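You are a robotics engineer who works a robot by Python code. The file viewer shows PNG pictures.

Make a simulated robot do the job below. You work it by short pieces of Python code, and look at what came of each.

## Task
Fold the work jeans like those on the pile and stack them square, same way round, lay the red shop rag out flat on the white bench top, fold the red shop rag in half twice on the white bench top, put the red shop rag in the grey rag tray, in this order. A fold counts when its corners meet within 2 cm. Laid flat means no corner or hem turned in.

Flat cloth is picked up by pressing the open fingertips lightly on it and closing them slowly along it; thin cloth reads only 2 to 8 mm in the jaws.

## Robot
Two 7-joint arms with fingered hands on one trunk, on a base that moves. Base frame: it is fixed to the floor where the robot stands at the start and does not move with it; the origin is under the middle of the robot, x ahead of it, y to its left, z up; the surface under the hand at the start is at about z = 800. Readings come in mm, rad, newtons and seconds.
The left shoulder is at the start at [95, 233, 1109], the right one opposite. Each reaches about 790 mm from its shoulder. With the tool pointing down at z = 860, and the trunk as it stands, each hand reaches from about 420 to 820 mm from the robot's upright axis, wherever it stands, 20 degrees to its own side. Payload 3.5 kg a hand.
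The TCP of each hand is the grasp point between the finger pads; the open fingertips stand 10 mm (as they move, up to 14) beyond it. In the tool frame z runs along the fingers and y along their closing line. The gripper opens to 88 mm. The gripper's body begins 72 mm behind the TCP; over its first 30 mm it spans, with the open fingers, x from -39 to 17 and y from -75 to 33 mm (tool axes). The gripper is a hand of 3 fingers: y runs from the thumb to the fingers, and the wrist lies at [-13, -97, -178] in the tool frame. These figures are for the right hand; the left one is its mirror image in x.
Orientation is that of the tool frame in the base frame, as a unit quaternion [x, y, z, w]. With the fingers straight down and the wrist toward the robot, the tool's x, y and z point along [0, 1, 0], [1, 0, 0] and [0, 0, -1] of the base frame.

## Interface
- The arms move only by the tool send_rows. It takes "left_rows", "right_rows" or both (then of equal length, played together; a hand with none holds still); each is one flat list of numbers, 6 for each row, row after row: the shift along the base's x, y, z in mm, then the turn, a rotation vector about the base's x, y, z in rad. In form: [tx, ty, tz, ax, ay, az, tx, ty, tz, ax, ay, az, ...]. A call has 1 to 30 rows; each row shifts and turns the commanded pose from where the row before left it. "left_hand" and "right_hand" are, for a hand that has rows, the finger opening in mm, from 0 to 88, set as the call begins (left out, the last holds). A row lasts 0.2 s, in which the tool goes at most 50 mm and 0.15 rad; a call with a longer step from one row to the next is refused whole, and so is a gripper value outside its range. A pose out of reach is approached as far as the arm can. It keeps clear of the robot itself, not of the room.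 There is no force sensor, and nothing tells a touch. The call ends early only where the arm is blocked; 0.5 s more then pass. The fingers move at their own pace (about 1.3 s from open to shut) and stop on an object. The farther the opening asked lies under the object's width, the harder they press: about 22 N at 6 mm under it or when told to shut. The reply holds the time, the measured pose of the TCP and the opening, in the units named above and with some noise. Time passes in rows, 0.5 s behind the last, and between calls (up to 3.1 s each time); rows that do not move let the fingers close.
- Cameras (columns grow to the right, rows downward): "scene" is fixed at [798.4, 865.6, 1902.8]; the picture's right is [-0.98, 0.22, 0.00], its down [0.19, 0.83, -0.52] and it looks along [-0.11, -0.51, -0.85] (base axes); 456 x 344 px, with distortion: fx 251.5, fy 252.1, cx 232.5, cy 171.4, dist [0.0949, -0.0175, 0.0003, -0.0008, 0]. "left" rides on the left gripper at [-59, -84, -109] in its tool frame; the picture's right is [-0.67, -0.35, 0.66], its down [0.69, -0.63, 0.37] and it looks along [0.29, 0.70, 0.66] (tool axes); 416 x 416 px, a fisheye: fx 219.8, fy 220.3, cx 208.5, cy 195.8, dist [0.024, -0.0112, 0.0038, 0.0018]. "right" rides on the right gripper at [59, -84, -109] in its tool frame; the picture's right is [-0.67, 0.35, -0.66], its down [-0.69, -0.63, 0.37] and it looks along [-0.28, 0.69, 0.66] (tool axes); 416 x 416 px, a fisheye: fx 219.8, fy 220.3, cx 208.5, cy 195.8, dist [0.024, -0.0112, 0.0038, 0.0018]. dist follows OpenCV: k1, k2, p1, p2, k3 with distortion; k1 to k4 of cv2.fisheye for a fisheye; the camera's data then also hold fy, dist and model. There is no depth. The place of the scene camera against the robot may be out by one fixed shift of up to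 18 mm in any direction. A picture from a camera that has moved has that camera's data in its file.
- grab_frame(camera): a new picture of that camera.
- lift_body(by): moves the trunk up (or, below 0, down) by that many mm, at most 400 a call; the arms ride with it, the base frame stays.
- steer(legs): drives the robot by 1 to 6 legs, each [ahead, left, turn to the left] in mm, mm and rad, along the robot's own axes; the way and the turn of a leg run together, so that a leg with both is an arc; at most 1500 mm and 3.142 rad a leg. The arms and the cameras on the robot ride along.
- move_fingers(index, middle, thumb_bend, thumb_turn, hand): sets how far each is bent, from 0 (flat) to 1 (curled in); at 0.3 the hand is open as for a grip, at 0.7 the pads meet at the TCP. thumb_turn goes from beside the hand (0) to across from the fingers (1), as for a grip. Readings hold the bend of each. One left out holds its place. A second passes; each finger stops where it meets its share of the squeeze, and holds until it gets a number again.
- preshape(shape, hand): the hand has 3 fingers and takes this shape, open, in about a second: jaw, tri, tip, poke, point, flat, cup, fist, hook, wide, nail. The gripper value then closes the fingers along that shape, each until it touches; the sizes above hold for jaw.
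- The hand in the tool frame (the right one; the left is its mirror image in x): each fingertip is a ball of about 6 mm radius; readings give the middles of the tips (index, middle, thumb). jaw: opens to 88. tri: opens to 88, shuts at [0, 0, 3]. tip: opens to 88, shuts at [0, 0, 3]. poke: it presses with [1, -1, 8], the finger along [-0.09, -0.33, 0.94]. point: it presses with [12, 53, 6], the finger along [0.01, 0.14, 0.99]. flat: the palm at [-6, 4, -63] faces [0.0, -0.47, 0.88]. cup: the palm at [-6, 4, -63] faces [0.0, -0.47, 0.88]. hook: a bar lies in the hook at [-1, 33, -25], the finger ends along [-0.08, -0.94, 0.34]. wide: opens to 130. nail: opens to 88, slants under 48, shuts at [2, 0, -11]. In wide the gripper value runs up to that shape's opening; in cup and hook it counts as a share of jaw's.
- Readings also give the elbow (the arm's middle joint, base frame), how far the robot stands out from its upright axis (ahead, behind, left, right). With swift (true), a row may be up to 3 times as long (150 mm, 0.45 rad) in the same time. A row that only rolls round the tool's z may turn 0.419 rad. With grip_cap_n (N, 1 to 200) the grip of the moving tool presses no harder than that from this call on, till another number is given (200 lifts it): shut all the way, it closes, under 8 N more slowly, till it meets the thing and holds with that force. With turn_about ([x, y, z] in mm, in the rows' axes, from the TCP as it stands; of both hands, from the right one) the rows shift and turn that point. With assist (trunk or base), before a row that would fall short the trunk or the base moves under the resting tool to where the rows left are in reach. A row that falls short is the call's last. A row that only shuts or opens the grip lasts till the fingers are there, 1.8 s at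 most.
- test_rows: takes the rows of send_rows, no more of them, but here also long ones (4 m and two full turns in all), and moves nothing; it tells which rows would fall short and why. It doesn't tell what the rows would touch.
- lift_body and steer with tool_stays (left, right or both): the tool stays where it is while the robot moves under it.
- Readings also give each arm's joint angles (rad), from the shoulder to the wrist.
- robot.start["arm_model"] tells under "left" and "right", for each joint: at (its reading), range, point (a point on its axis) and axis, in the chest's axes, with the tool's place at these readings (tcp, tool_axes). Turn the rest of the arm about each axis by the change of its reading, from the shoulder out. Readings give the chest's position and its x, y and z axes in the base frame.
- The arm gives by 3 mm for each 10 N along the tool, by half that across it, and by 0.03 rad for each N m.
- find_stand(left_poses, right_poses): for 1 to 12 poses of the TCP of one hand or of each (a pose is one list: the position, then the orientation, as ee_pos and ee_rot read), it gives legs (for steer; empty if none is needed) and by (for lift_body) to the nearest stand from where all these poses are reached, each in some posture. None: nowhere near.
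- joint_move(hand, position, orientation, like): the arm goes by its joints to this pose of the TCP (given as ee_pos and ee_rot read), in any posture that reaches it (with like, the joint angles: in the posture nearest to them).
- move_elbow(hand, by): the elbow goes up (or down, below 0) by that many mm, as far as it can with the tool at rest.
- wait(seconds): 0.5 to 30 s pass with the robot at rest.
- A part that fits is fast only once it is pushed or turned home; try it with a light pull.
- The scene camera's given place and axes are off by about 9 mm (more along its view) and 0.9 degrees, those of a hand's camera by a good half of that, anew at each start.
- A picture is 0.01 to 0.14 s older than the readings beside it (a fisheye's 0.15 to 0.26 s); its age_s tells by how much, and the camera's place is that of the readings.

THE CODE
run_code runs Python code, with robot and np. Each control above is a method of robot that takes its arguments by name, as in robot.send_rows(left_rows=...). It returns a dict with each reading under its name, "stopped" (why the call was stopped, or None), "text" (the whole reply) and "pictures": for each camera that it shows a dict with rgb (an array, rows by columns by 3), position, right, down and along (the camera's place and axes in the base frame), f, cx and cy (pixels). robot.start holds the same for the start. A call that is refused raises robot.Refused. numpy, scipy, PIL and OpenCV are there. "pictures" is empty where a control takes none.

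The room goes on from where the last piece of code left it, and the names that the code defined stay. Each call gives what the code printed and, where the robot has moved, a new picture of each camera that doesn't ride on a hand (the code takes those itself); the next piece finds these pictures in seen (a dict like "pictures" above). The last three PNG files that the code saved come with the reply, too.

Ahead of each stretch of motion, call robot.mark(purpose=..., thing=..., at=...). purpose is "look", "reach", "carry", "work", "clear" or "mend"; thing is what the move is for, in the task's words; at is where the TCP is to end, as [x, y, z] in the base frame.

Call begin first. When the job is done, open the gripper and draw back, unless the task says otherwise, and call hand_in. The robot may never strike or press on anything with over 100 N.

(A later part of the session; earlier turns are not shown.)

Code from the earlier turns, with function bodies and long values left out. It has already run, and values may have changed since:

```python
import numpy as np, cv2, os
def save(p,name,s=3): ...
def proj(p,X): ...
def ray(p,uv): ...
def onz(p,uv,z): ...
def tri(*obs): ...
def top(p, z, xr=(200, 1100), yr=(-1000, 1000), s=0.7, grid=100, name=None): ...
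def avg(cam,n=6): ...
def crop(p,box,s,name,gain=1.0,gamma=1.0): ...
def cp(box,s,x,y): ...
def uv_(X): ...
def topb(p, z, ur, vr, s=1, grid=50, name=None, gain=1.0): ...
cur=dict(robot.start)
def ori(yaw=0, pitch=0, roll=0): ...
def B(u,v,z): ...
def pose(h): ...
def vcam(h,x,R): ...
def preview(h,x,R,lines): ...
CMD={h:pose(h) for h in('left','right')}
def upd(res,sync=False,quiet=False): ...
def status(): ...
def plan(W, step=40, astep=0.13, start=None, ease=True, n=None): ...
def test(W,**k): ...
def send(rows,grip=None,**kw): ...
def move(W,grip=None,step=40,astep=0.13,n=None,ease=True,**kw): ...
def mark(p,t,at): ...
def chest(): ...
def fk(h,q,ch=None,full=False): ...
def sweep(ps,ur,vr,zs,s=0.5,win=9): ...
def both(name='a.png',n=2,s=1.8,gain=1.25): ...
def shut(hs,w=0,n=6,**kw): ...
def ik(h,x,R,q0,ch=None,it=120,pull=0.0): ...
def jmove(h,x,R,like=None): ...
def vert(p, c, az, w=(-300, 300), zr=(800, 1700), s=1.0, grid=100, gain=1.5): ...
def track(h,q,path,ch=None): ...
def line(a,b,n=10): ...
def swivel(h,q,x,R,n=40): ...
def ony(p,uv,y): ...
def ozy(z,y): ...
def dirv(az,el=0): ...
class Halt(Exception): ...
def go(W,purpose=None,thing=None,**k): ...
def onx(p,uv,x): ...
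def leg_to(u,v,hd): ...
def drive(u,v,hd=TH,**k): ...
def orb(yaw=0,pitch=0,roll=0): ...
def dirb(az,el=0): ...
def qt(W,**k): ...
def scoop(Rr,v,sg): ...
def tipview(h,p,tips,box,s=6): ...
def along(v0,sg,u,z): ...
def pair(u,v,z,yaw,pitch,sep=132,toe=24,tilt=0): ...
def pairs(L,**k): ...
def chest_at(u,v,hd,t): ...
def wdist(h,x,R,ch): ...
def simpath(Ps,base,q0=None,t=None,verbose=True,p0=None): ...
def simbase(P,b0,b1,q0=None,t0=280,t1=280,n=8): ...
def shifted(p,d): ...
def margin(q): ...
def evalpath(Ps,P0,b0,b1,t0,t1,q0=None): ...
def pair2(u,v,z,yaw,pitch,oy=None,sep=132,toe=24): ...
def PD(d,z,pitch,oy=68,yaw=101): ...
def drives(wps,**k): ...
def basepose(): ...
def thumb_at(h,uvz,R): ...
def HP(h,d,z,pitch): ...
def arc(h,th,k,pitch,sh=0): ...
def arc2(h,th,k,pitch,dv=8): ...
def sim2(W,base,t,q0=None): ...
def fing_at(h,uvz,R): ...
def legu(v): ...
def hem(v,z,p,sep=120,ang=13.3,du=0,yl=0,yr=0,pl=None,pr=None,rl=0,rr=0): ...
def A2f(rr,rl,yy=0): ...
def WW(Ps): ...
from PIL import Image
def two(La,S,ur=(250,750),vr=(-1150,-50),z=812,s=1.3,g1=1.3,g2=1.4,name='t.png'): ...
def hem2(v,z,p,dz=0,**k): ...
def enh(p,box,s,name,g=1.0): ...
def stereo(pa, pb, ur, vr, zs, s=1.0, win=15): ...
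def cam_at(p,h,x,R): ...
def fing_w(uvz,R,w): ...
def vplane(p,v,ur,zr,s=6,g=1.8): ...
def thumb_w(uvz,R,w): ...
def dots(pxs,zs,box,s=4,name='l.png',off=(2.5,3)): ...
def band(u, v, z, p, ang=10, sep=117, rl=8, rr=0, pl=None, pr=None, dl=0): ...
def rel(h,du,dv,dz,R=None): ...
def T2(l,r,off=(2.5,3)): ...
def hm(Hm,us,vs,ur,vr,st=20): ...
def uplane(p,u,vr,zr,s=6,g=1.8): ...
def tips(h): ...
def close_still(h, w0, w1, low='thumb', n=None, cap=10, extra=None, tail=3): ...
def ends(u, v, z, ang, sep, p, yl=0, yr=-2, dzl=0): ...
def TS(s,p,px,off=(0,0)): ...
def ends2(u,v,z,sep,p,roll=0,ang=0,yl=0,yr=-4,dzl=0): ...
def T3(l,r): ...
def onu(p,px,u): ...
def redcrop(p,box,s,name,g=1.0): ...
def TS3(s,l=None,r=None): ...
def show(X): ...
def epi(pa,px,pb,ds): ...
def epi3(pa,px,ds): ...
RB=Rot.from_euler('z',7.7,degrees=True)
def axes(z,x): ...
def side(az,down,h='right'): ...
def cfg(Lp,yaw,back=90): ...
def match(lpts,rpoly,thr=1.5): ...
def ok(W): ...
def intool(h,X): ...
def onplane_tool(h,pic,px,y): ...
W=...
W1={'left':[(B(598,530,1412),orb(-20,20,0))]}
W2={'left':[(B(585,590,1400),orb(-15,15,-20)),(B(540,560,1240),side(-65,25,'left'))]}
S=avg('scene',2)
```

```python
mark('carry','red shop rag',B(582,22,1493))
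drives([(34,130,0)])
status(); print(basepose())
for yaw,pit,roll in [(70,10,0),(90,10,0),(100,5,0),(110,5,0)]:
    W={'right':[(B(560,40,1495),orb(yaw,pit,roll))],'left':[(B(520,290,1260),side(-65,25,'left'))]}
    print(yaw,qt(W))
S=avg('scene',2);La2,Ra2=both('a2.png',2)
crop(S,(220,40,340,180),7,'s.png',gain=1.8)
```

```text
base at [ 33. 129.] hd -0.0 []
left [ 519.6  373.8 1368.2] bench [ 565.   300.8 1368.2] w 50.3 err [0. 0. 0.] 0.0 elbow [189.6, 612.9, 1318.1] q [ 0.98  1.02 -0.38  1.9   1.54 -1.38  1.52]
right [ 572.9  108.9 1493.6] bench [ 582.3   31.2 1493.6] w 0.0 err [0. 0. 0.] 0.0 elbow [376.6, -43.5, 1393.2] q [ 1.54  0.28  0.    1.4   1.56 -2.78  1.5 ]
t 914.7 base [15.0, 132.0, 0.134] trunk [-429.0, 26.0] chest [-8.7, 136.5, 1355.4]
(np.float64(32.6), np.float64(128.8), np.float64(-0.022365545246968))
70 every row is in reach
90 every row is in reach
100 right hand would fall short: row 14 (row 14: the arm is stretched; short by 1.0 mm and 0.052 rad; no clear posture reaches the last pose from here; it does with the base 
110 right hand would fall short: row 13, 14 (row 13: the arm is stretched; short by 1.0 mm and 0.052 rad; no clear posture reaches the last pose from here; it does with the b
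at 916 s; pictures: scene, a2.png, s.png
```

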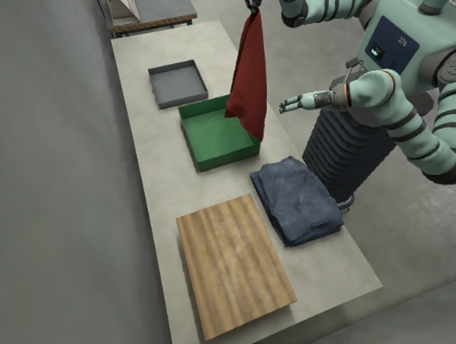

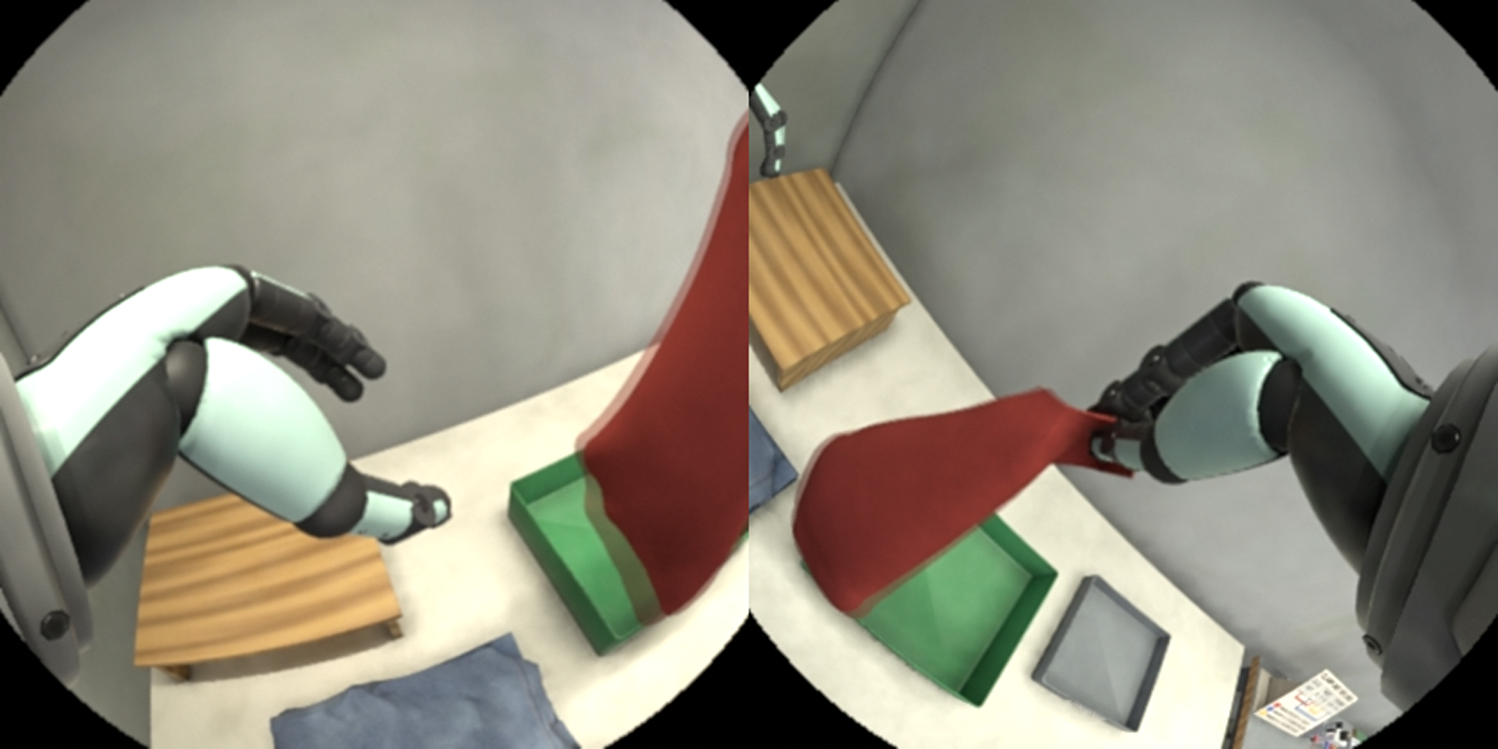

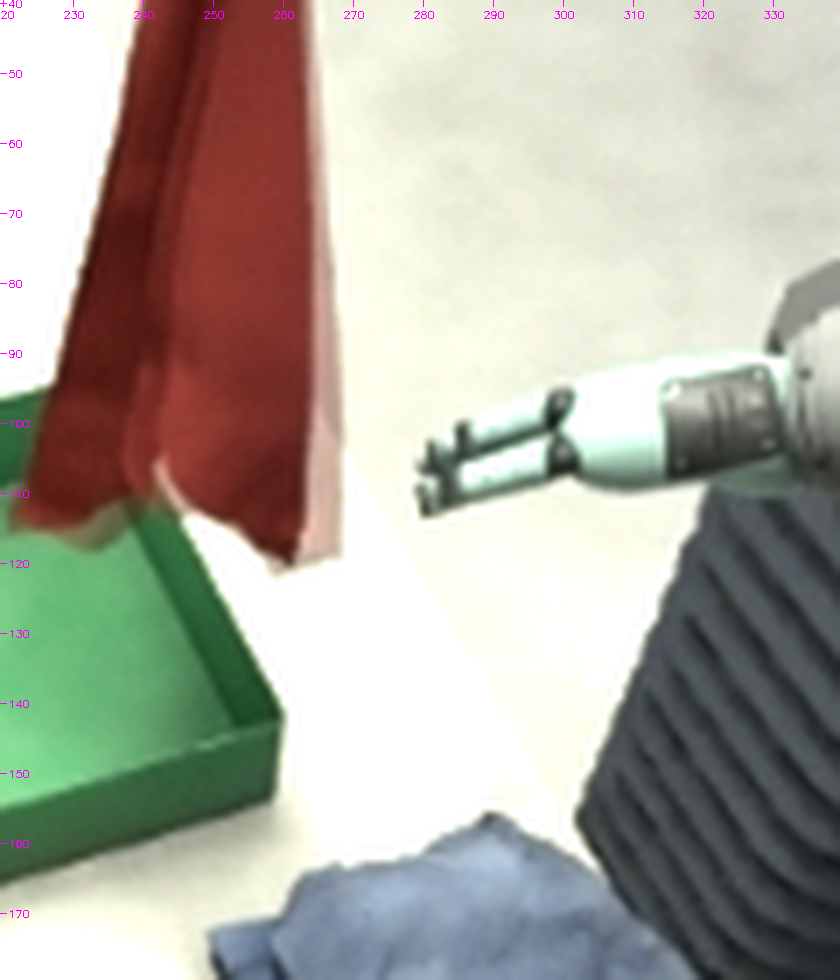

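```python
W={'right':[(B(555,25,1490),orb(90,10,0))],'left':[(B(520,270,1220),side(-65,25,'left'))]}
mark('reach','red shop rag second corner',B(520,270,1220))
go(W,n=16)
robot.wait(seconds=3.0)
status()
S=avg('scene',2);La2,Ra2=both('a2.png',2)
crop(S,(215,0,335,150),7,'s.png',gain=1.8)
```

```text
left [ 481.8  330.8 1220.4] bench [ 521.8  263.3 1220.4] w 50.3 err [ 2.7 -6.4  0.4] 0.01 elbow [109.0, 572.9, 1154.0] q [ 0.38  0.73 -0.33  2.21  0.8  -1.16  2.06]
right [ 546.2   91.5 1490.2] bench [ 553.5   17.5 1490.2] w 0.0 err [-0.4 -7.6  0.2] 0.009 elbow [370.6, -96.3, 1451.9] q [ 1.68  0.51 -0.12  0.76  2.56 -2.6   0.29]
t 920.3 base [15.0, 132.0, 0.134] trunk [-429.0, 26.0] chest [-7.8, 129.9, 1355.5]
at 923 s; pictures: scene, a2.png, s.png
```

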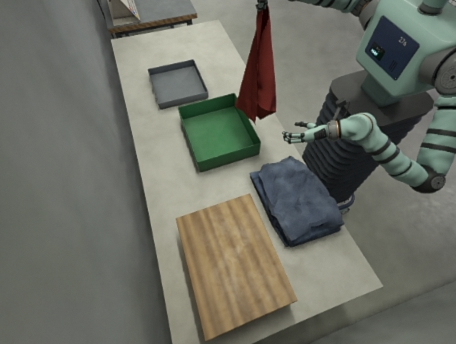

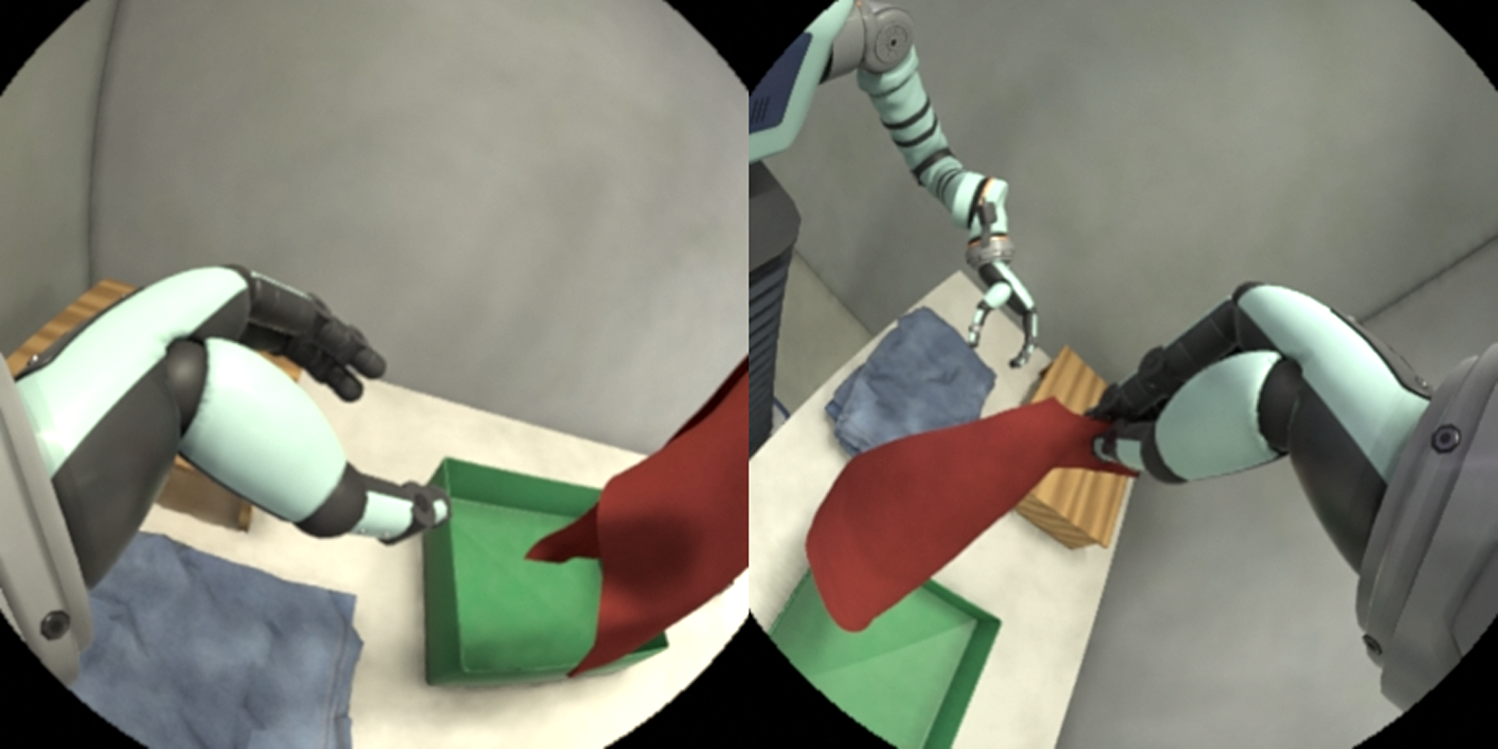

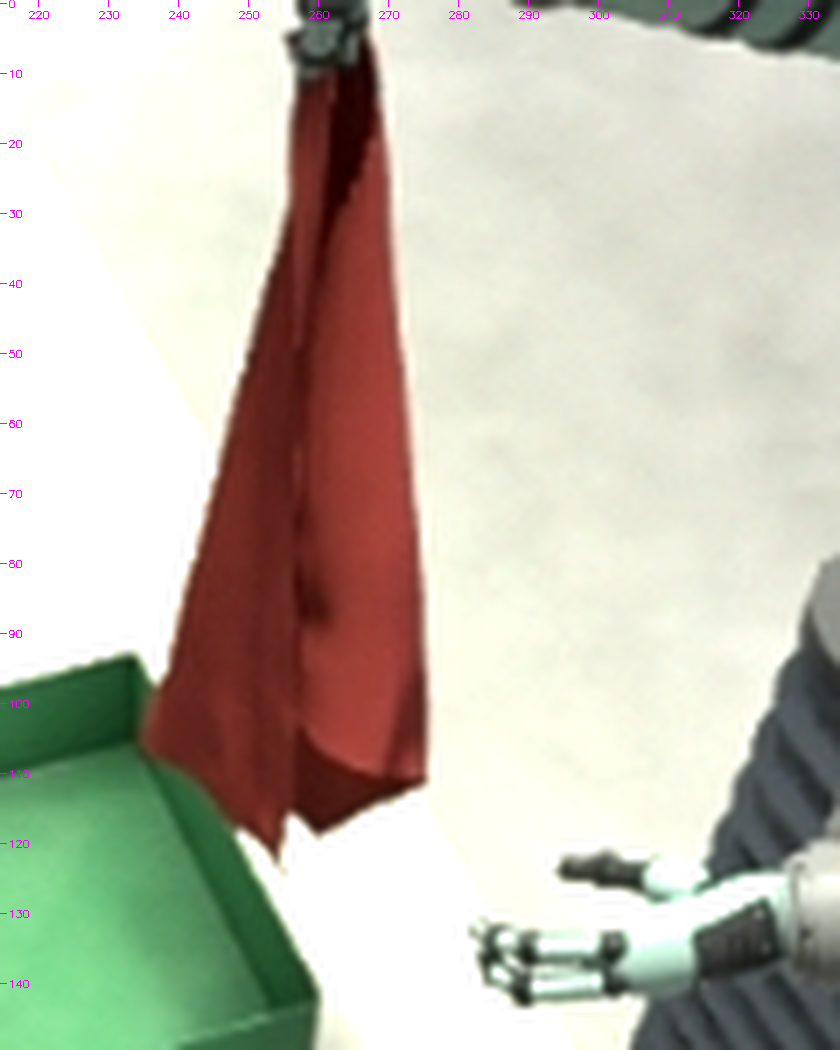

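```python
import inspect
print(CMD.keys(), type(CMD['left']))
for h in ('left','right'): CMD[h]=pose(h) if isinstance(CMD[h],tuple) else list(pose(h))
S=avg('scene',5);La2,Ra2=both('a2.png',4)
crop(La2,(270,190,416,390),5,'l.png',gain=1.8)
crop(S,(225,60,290,135),14,'s.png',gain=1.7)
print(TS3((254.3,123),(291,309.5),None),TS3((260,119),(316,375.5),None))
```

```text
dict_keys(['left', 'right']) <class 'tuple'>
(array([ 566.,   78., 1076.]), [10.0, 10.0]) (array([478., -44., 961.]), [1.4, 1.4])
at 923 s; pictures: a2.png, l.png, s.png
```

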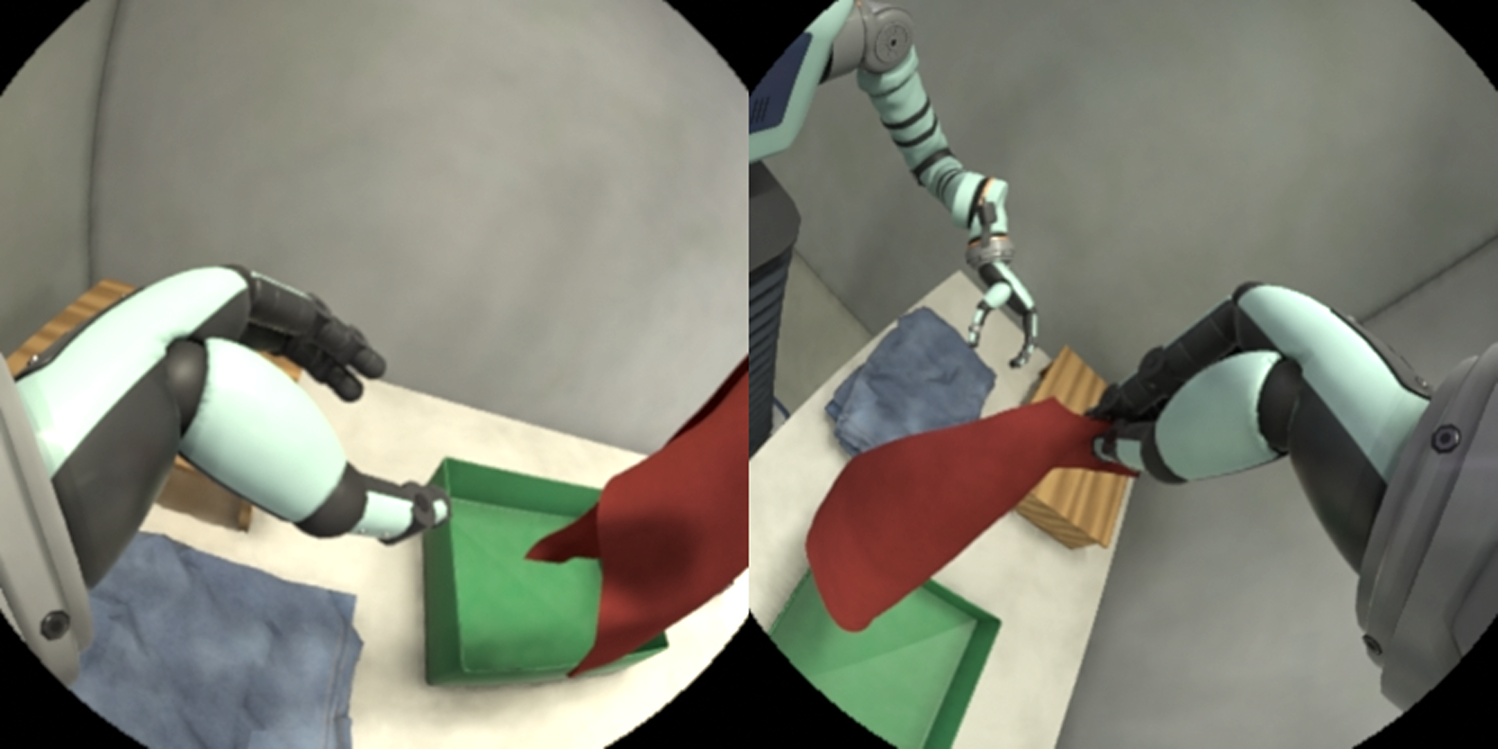

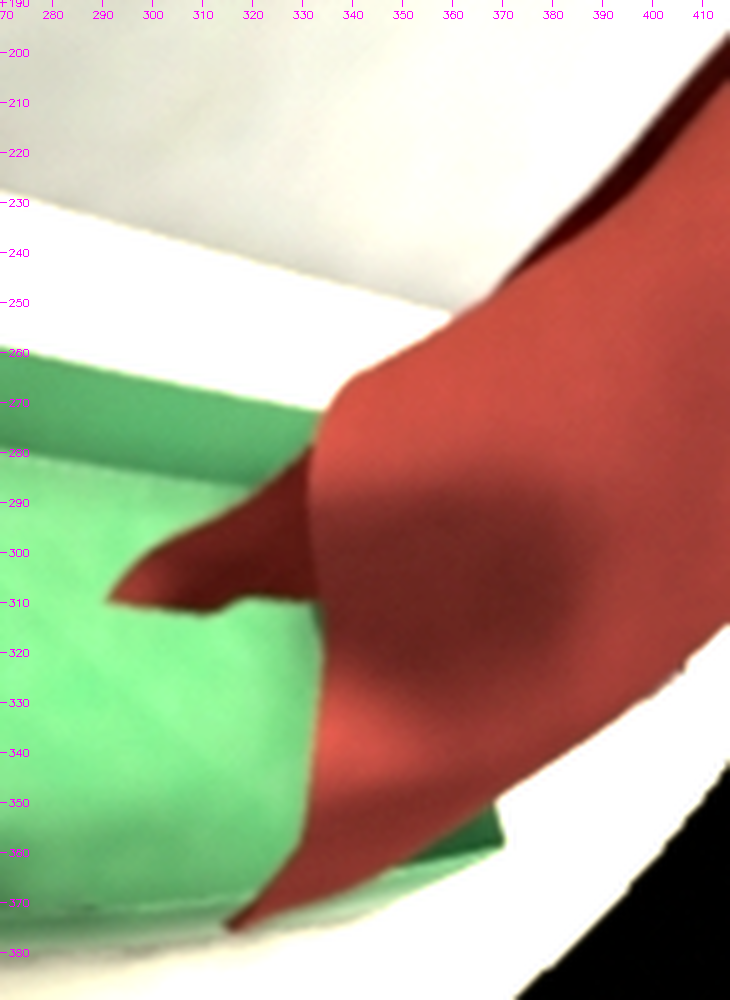

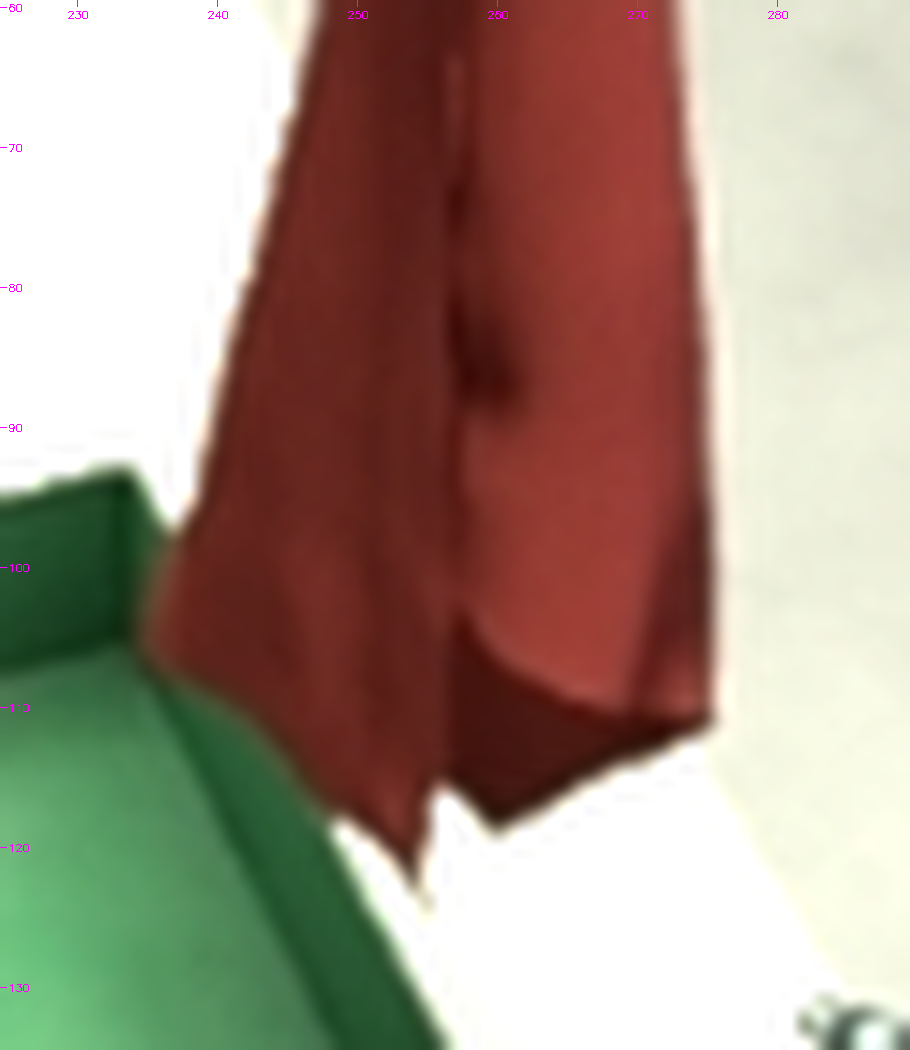

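```python
p,R=pose('left')
for t in cur['left_fingertips']: print(np.round(proj(S,p+R.apply(t)),1))
p,R=pose('right')
for t in cur['right_fingertips']: print(np.round(proj(S,p+R.apply(t)),1))
crop(S,(240,105,320,150),14,'s.png',gain=1.1)
```

```text
[280.5 132.3]
[281.2 135.7]
[292.  123.6]
[260.   11.5]
[254.9  12.6]
[256.9  11.2]
at 923 s; pictures: s.png
```

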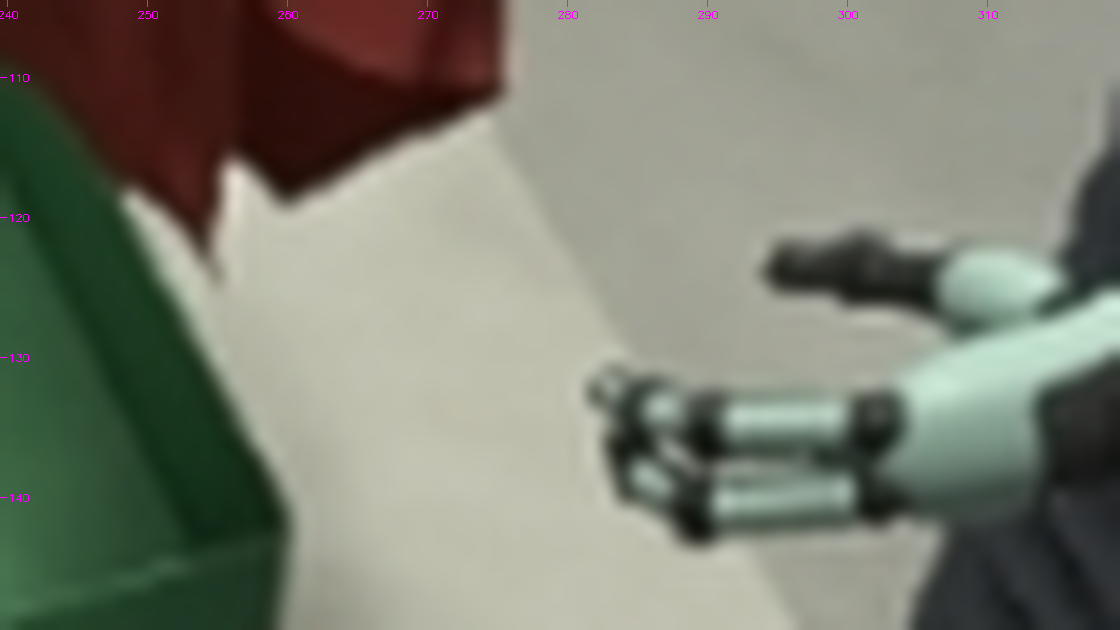

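```python
so=np.array([2.8,-0.1])
print(TS3((255,124.7),(290.5,309.5),None),TS3((260,119),(315,375.5),None))
def matchS(lpts,spoly):
    rp=np.array(spoly,float)
    ts=np.linspace(0,len(rp)-1,200); rr=np.c_[np.interp(ts,range(len(rp)),rp[:,0]),np.interp(ts,range(len(rp)),rp[:,1])]
    for l in lpts:
        best=min((TS3(tuple(r),l,None) for r in rr),key=lambda a:a[1][0]); print(l,best)
print('long edge');matchS([(295,304),(300,299),(310,294),(320,288),(331,279),(372,244),(400,213)],[(255,124.7),(255.5,116),(256.5,105),(257,90),(257,60),(258,40)])
print('side edge');matchS([(298,311),(310,312),(318,309),(332,310)],[(255,124.7),(252,120),(248,117),(242,111),(235,106)])
print('near flap');matchS([(338,266),(332,280),(332,300),(334,320),(330,358)],[(257,103),(260,107),(265,109.5),(270,110.5),(275,111)])
```

```text
(array([ 568.,   82., 1067.]), [1.3, 1.3]) (array([480., -43., 951.]), [3.8, 3.8])
long edge
(295, 304) (array([ 569.,   85., 1081.]), [0.1, 0.1])
(300, 299) (array([ 570.,   85., 1095.]), [0.1, 0.1])
(310, 294) (array([ 568.,   81., 1113.]), [0.2, 0.2])
(320, 288) (array([ 567.,   77., 1132.]), [0.2, 0.2])
(331, 279) (array([ 567.,   76., 1154.]), [0.0, 0.0])
(372, 244) (array([ 566.,   68., 1226.]), [0.3, 0.3])
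(400, 213) (array([ 567.,   62., 1276.]), [0.3, 0.3])
side edge
(298, 311) (array([ 567.,   68., 1065.]), [0.0, 0.0])
(310, 312) (array([ 570.,   38., 1061.]), [0.1, 0.1])
(318, 309) (array([ 578.,   16., 1060.]), [0.1, 0.1])
(332, 310) (array([ 584.,  -34., 1048.]), [0.0, 0.0])
near flap
(338, 266) (array([ 562.,   93., 1184.]), [0.1, 0.1])
(332, 280) (array([ 547.,  101., 1174.]), [0.0, 0.0])
(332, 300) (array([ 534.,   86., 1152.]), [0.0, 0.0])
(334, 320) (array([ 521.,   60., 1124.]), [0.1, 0.1])
(330, 358) (array([ 480.,   39., 1082.]), [0.0, 0.0])
at 923 s; pictures: none, as the robot has not moved
```

```python
Rl=side(-80,8,'left'); zl=(RB.inv()*Rl).apply([0,0,1])
Pl=np.array([567.5,68,1083.])
print(qt({'left':[(B(*(Pl-65*zl)),Rl),(B(*Pl),Rl)]}))
go({'left':[(B(*(Pl-65*zl)),Rl)]},'reach','red shop rag second corner',grip={'left':44},n=8)
status()
Lold=La2
S=avg('scene',4);La2,Ra2=both('a2.png',3)
crop(La2,(180,160,360,340),5,'l.png',gain=1.6)
crop(S,(225,80,300,145),13,'s.png',gain=1.5)
```

```text
every row is in reach
left [ 533.2  206.  1092.8] bench [ 556.   132.7 1092.8] w 43.9 err [-0.5  1.3  0.8] 0.004 elbow [144.0, 499.2, 1121.6] q [ 0.46  0.46 -0.71  1.56  0.63 -0.16  1.58]
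right [ 545.1   91.3 1490.3] bench [ 552.4   17.4 1490.3] w 0.0 err [-1.1 -0.2  0.1] 0.002 elbow [370.6, -96.3, 1451.9] q [ 1.68  0.51 -0.12  0.77  2.56 -2.6   0.3 ]
t 926.0 base [15.0, 132.0, 0.134] trunk [-429.0, 26.0] chest [-8.6, 129.4, 1354.5]
at 928 s; pictures: scene, a2.png, l.png, s.png
```

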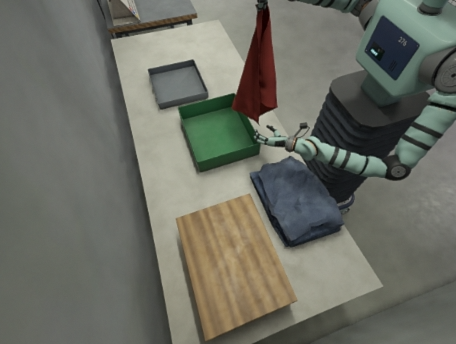

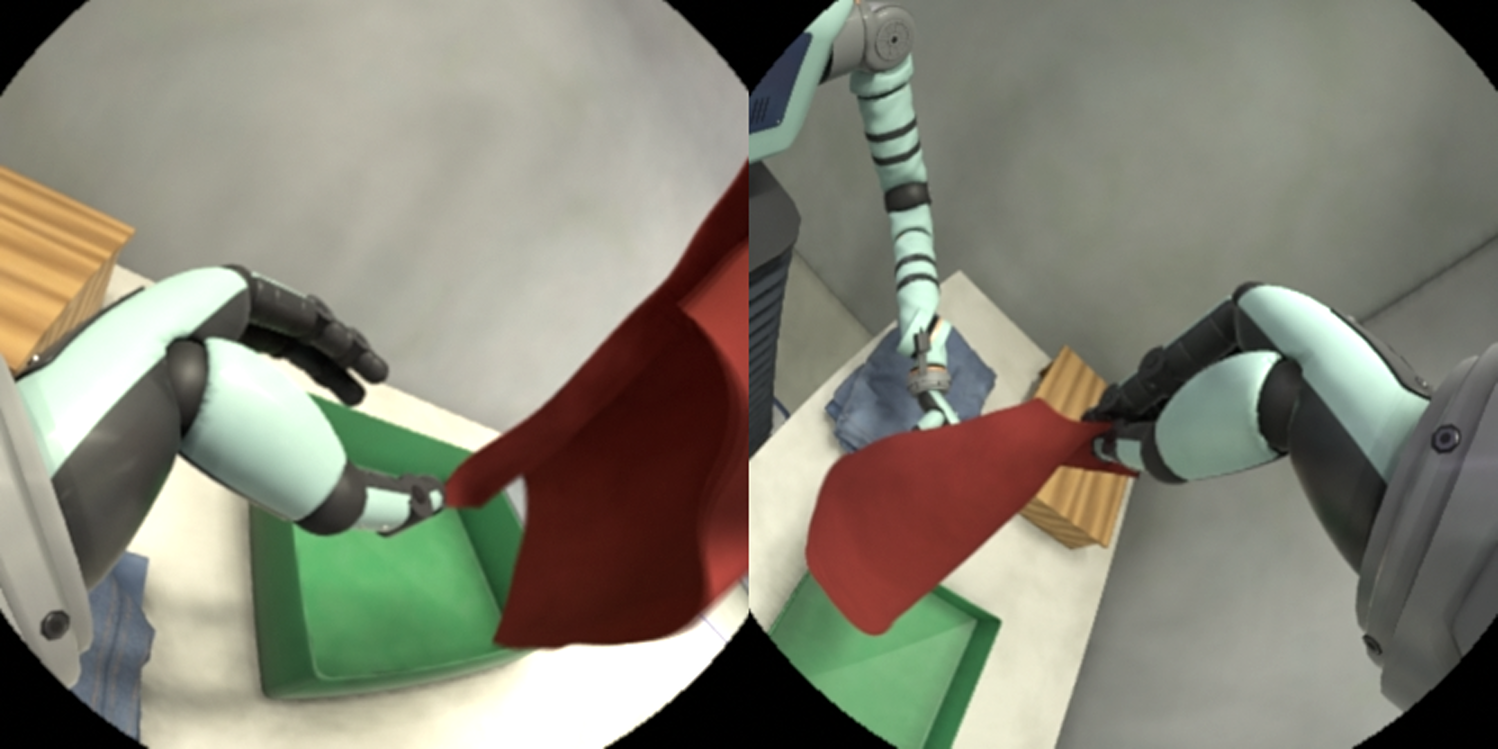

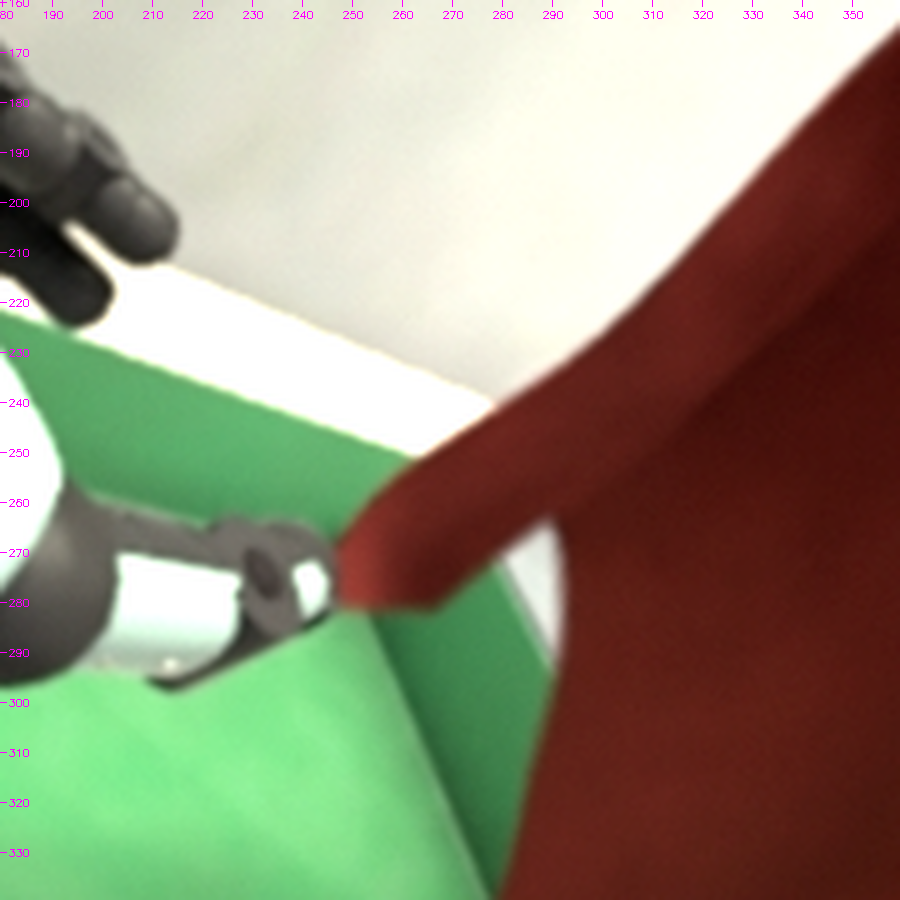

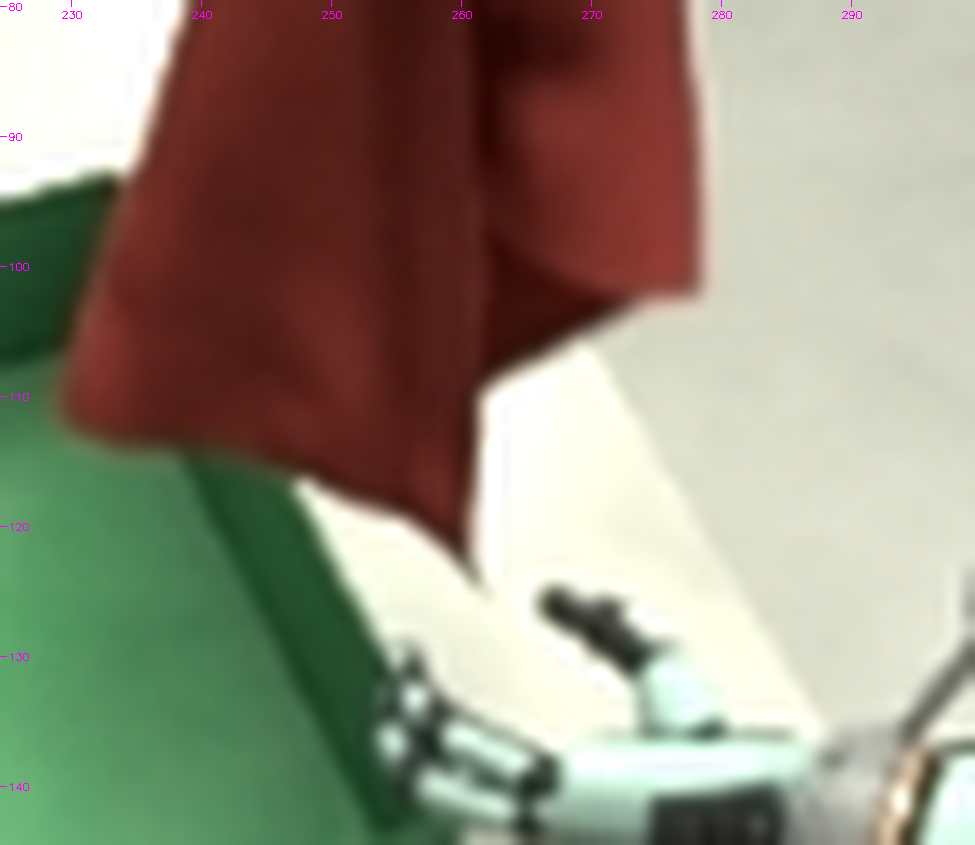

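```python
S=avg('scene',4);La2,Ra2=both('a2.png',3)
crop(La2,(180,160,360,340),5,'l.png',gain=1.6)
crop(S,(225,80,300,145),13,'s.png',gain=1.5)
p,R=pose('left')
for t in cur['left_fingertips']: print(np.round(proj(S,p+R.apply(t))+so,1))
```

```text
[256.5 130. ]
[256.7 132.6]
[267.9 125.8]
at 930 s; pictures: a2.png, l.png, s.png
```

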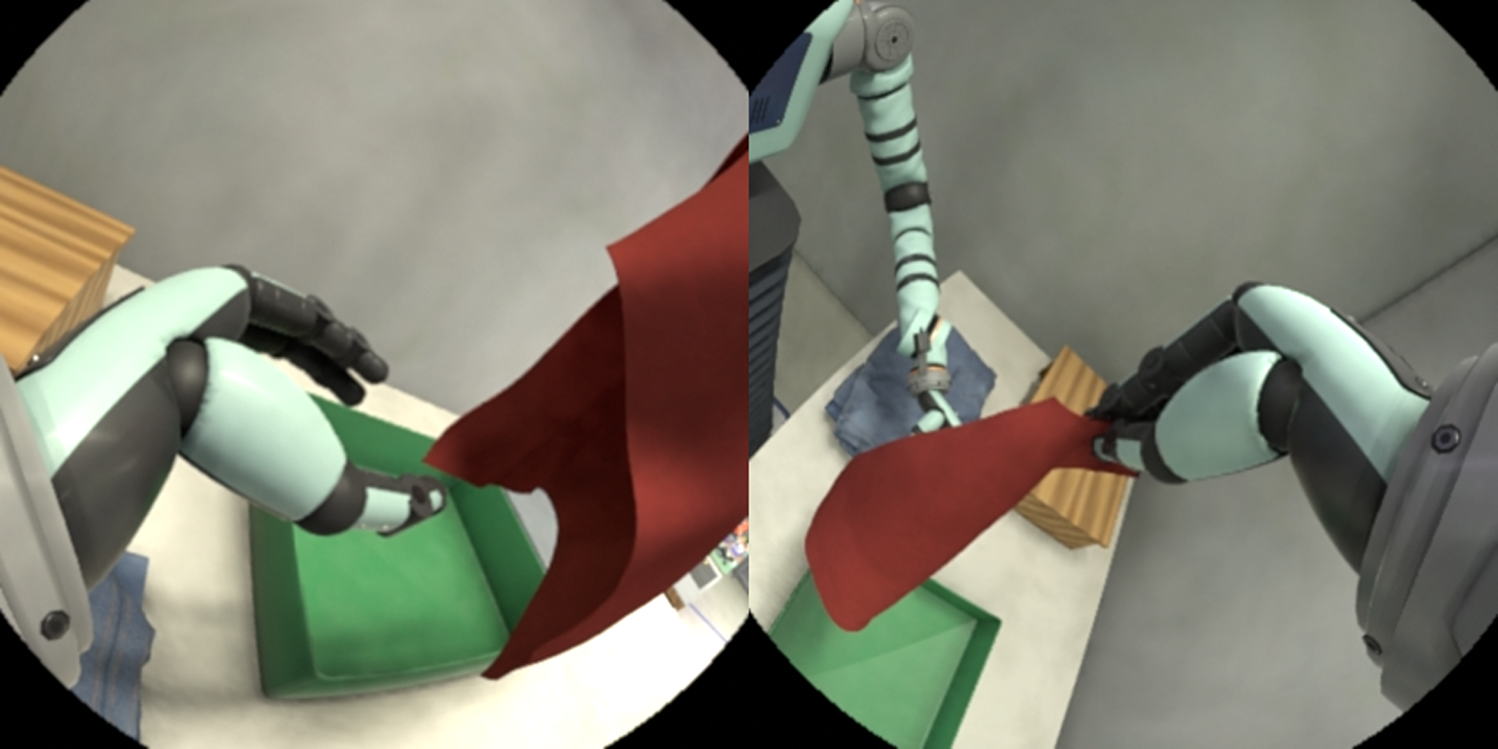

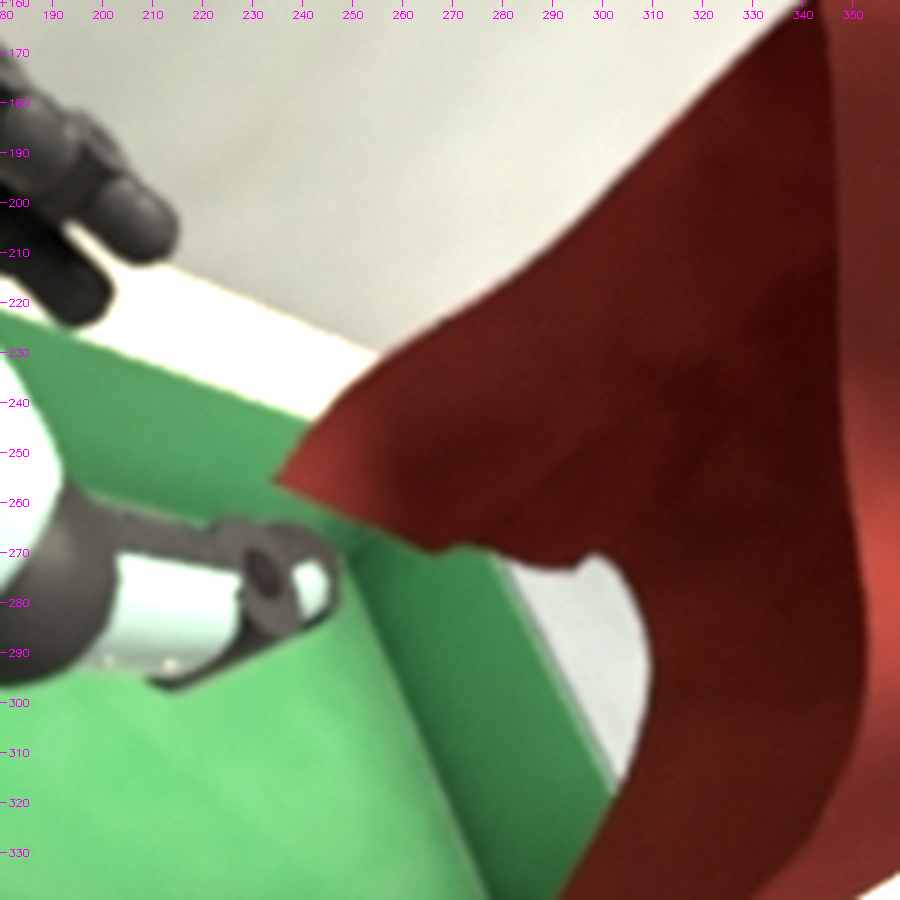

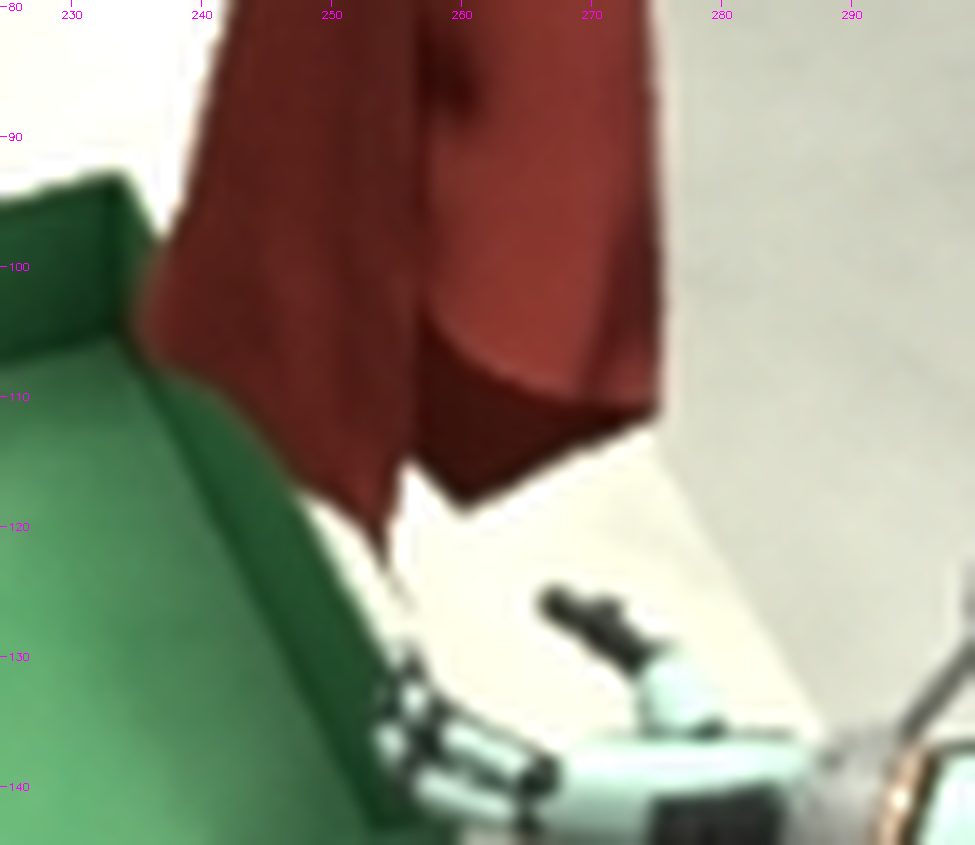

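```python
print(tri((Lold,(290.5,309.5)),(La2,(234,256))))
print(TS3((255,124.7),(234,256),None))
print(proj(La2,B(568,82,1067)))
matchS([(240,246),(250,236),(262,227),(285,212)],[(255,124.7),(255.5,116),(256.5,105),(257,90),(257,60),(258,40)])
matchS([(250,263),(266,270),(280,271),(295,273)],[(255,124.7),(252,120),(248,117),(242,111),(235,106)])
```

```text
(array([ 548.5,  165.5, 1071.9]), [2.9, 2.9])
(array([ 570.,   87., 1071.]), [3.0, 3.0])
[239.50175293 261.06828662]
(240, 246) (array([ 572.,   91., 1080.]), [0.1, 0.1])
(250, 236) (array([ 573.,   91., 1093.]), [0.2, 0.2])
(262, 227) (array([ 572.,   88., 1106.]), [0.1, 0.1])
(285, 212) (array([ 570.,   83., 1127.]), [0.1, 0.1])
(250, 263) (array([ 568.,   69., 1068.]), [0.1, 0.1])
(266, 270) (array([ 571.,   37., 1062.]), [0.0, 0.0])
(280, 271) (array([ 5.800e+02, -1.000e+00,  1.057e+03]), [0.1, 0.1])
(295, 273) (array([ 598.,  -67., 1045.]), [0.0, 0.0])
at 930 s; pictures: none, as the robot has not moved
```

```python
Pl=np.array([569,73.5,1088.])
go({'left':[(B(*Pl),Rl)]},'reach','red shop rag second corner',grip={'left':56},n=6)
status()
S=avg('scene',2);La2,Ra2=both('a2.png',2)
crop(La2,(140,160,320,340),5,'l.png',gain=1.6)
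crop(S,(225,80,300,145),13,'s.png',gain=1.5)
```

```text
left [ 553.9  150.2 1087.2] bench [ 569.    74.6 1087.2] w 55.5 err [-0.1  1.1 -0.8] 0.004 elbow [159.5, 446.8, 1108.7] q [ 0.5   0.27 -0.68  1.43  0.57 -0.2   1.54]
right [ 545.1   90.8 1490.3] bench [ 552.4   16.9 1490.3] w 0.0 err [-1.1 -0.7  0.1] 0.002 elbow [370.6, -96.3, 1451.9] q [ 1.68  0.51 -0.12  0.77  2.56 -2.6   0.3 ]
t 931.2 base [15.0, 132.0, 0.134] trunk [-429.0, 26.0] chest [-8.6, 129.0, 1354.5]
at 932 s; pictures: scene, a2.png, l.png, s.png
```

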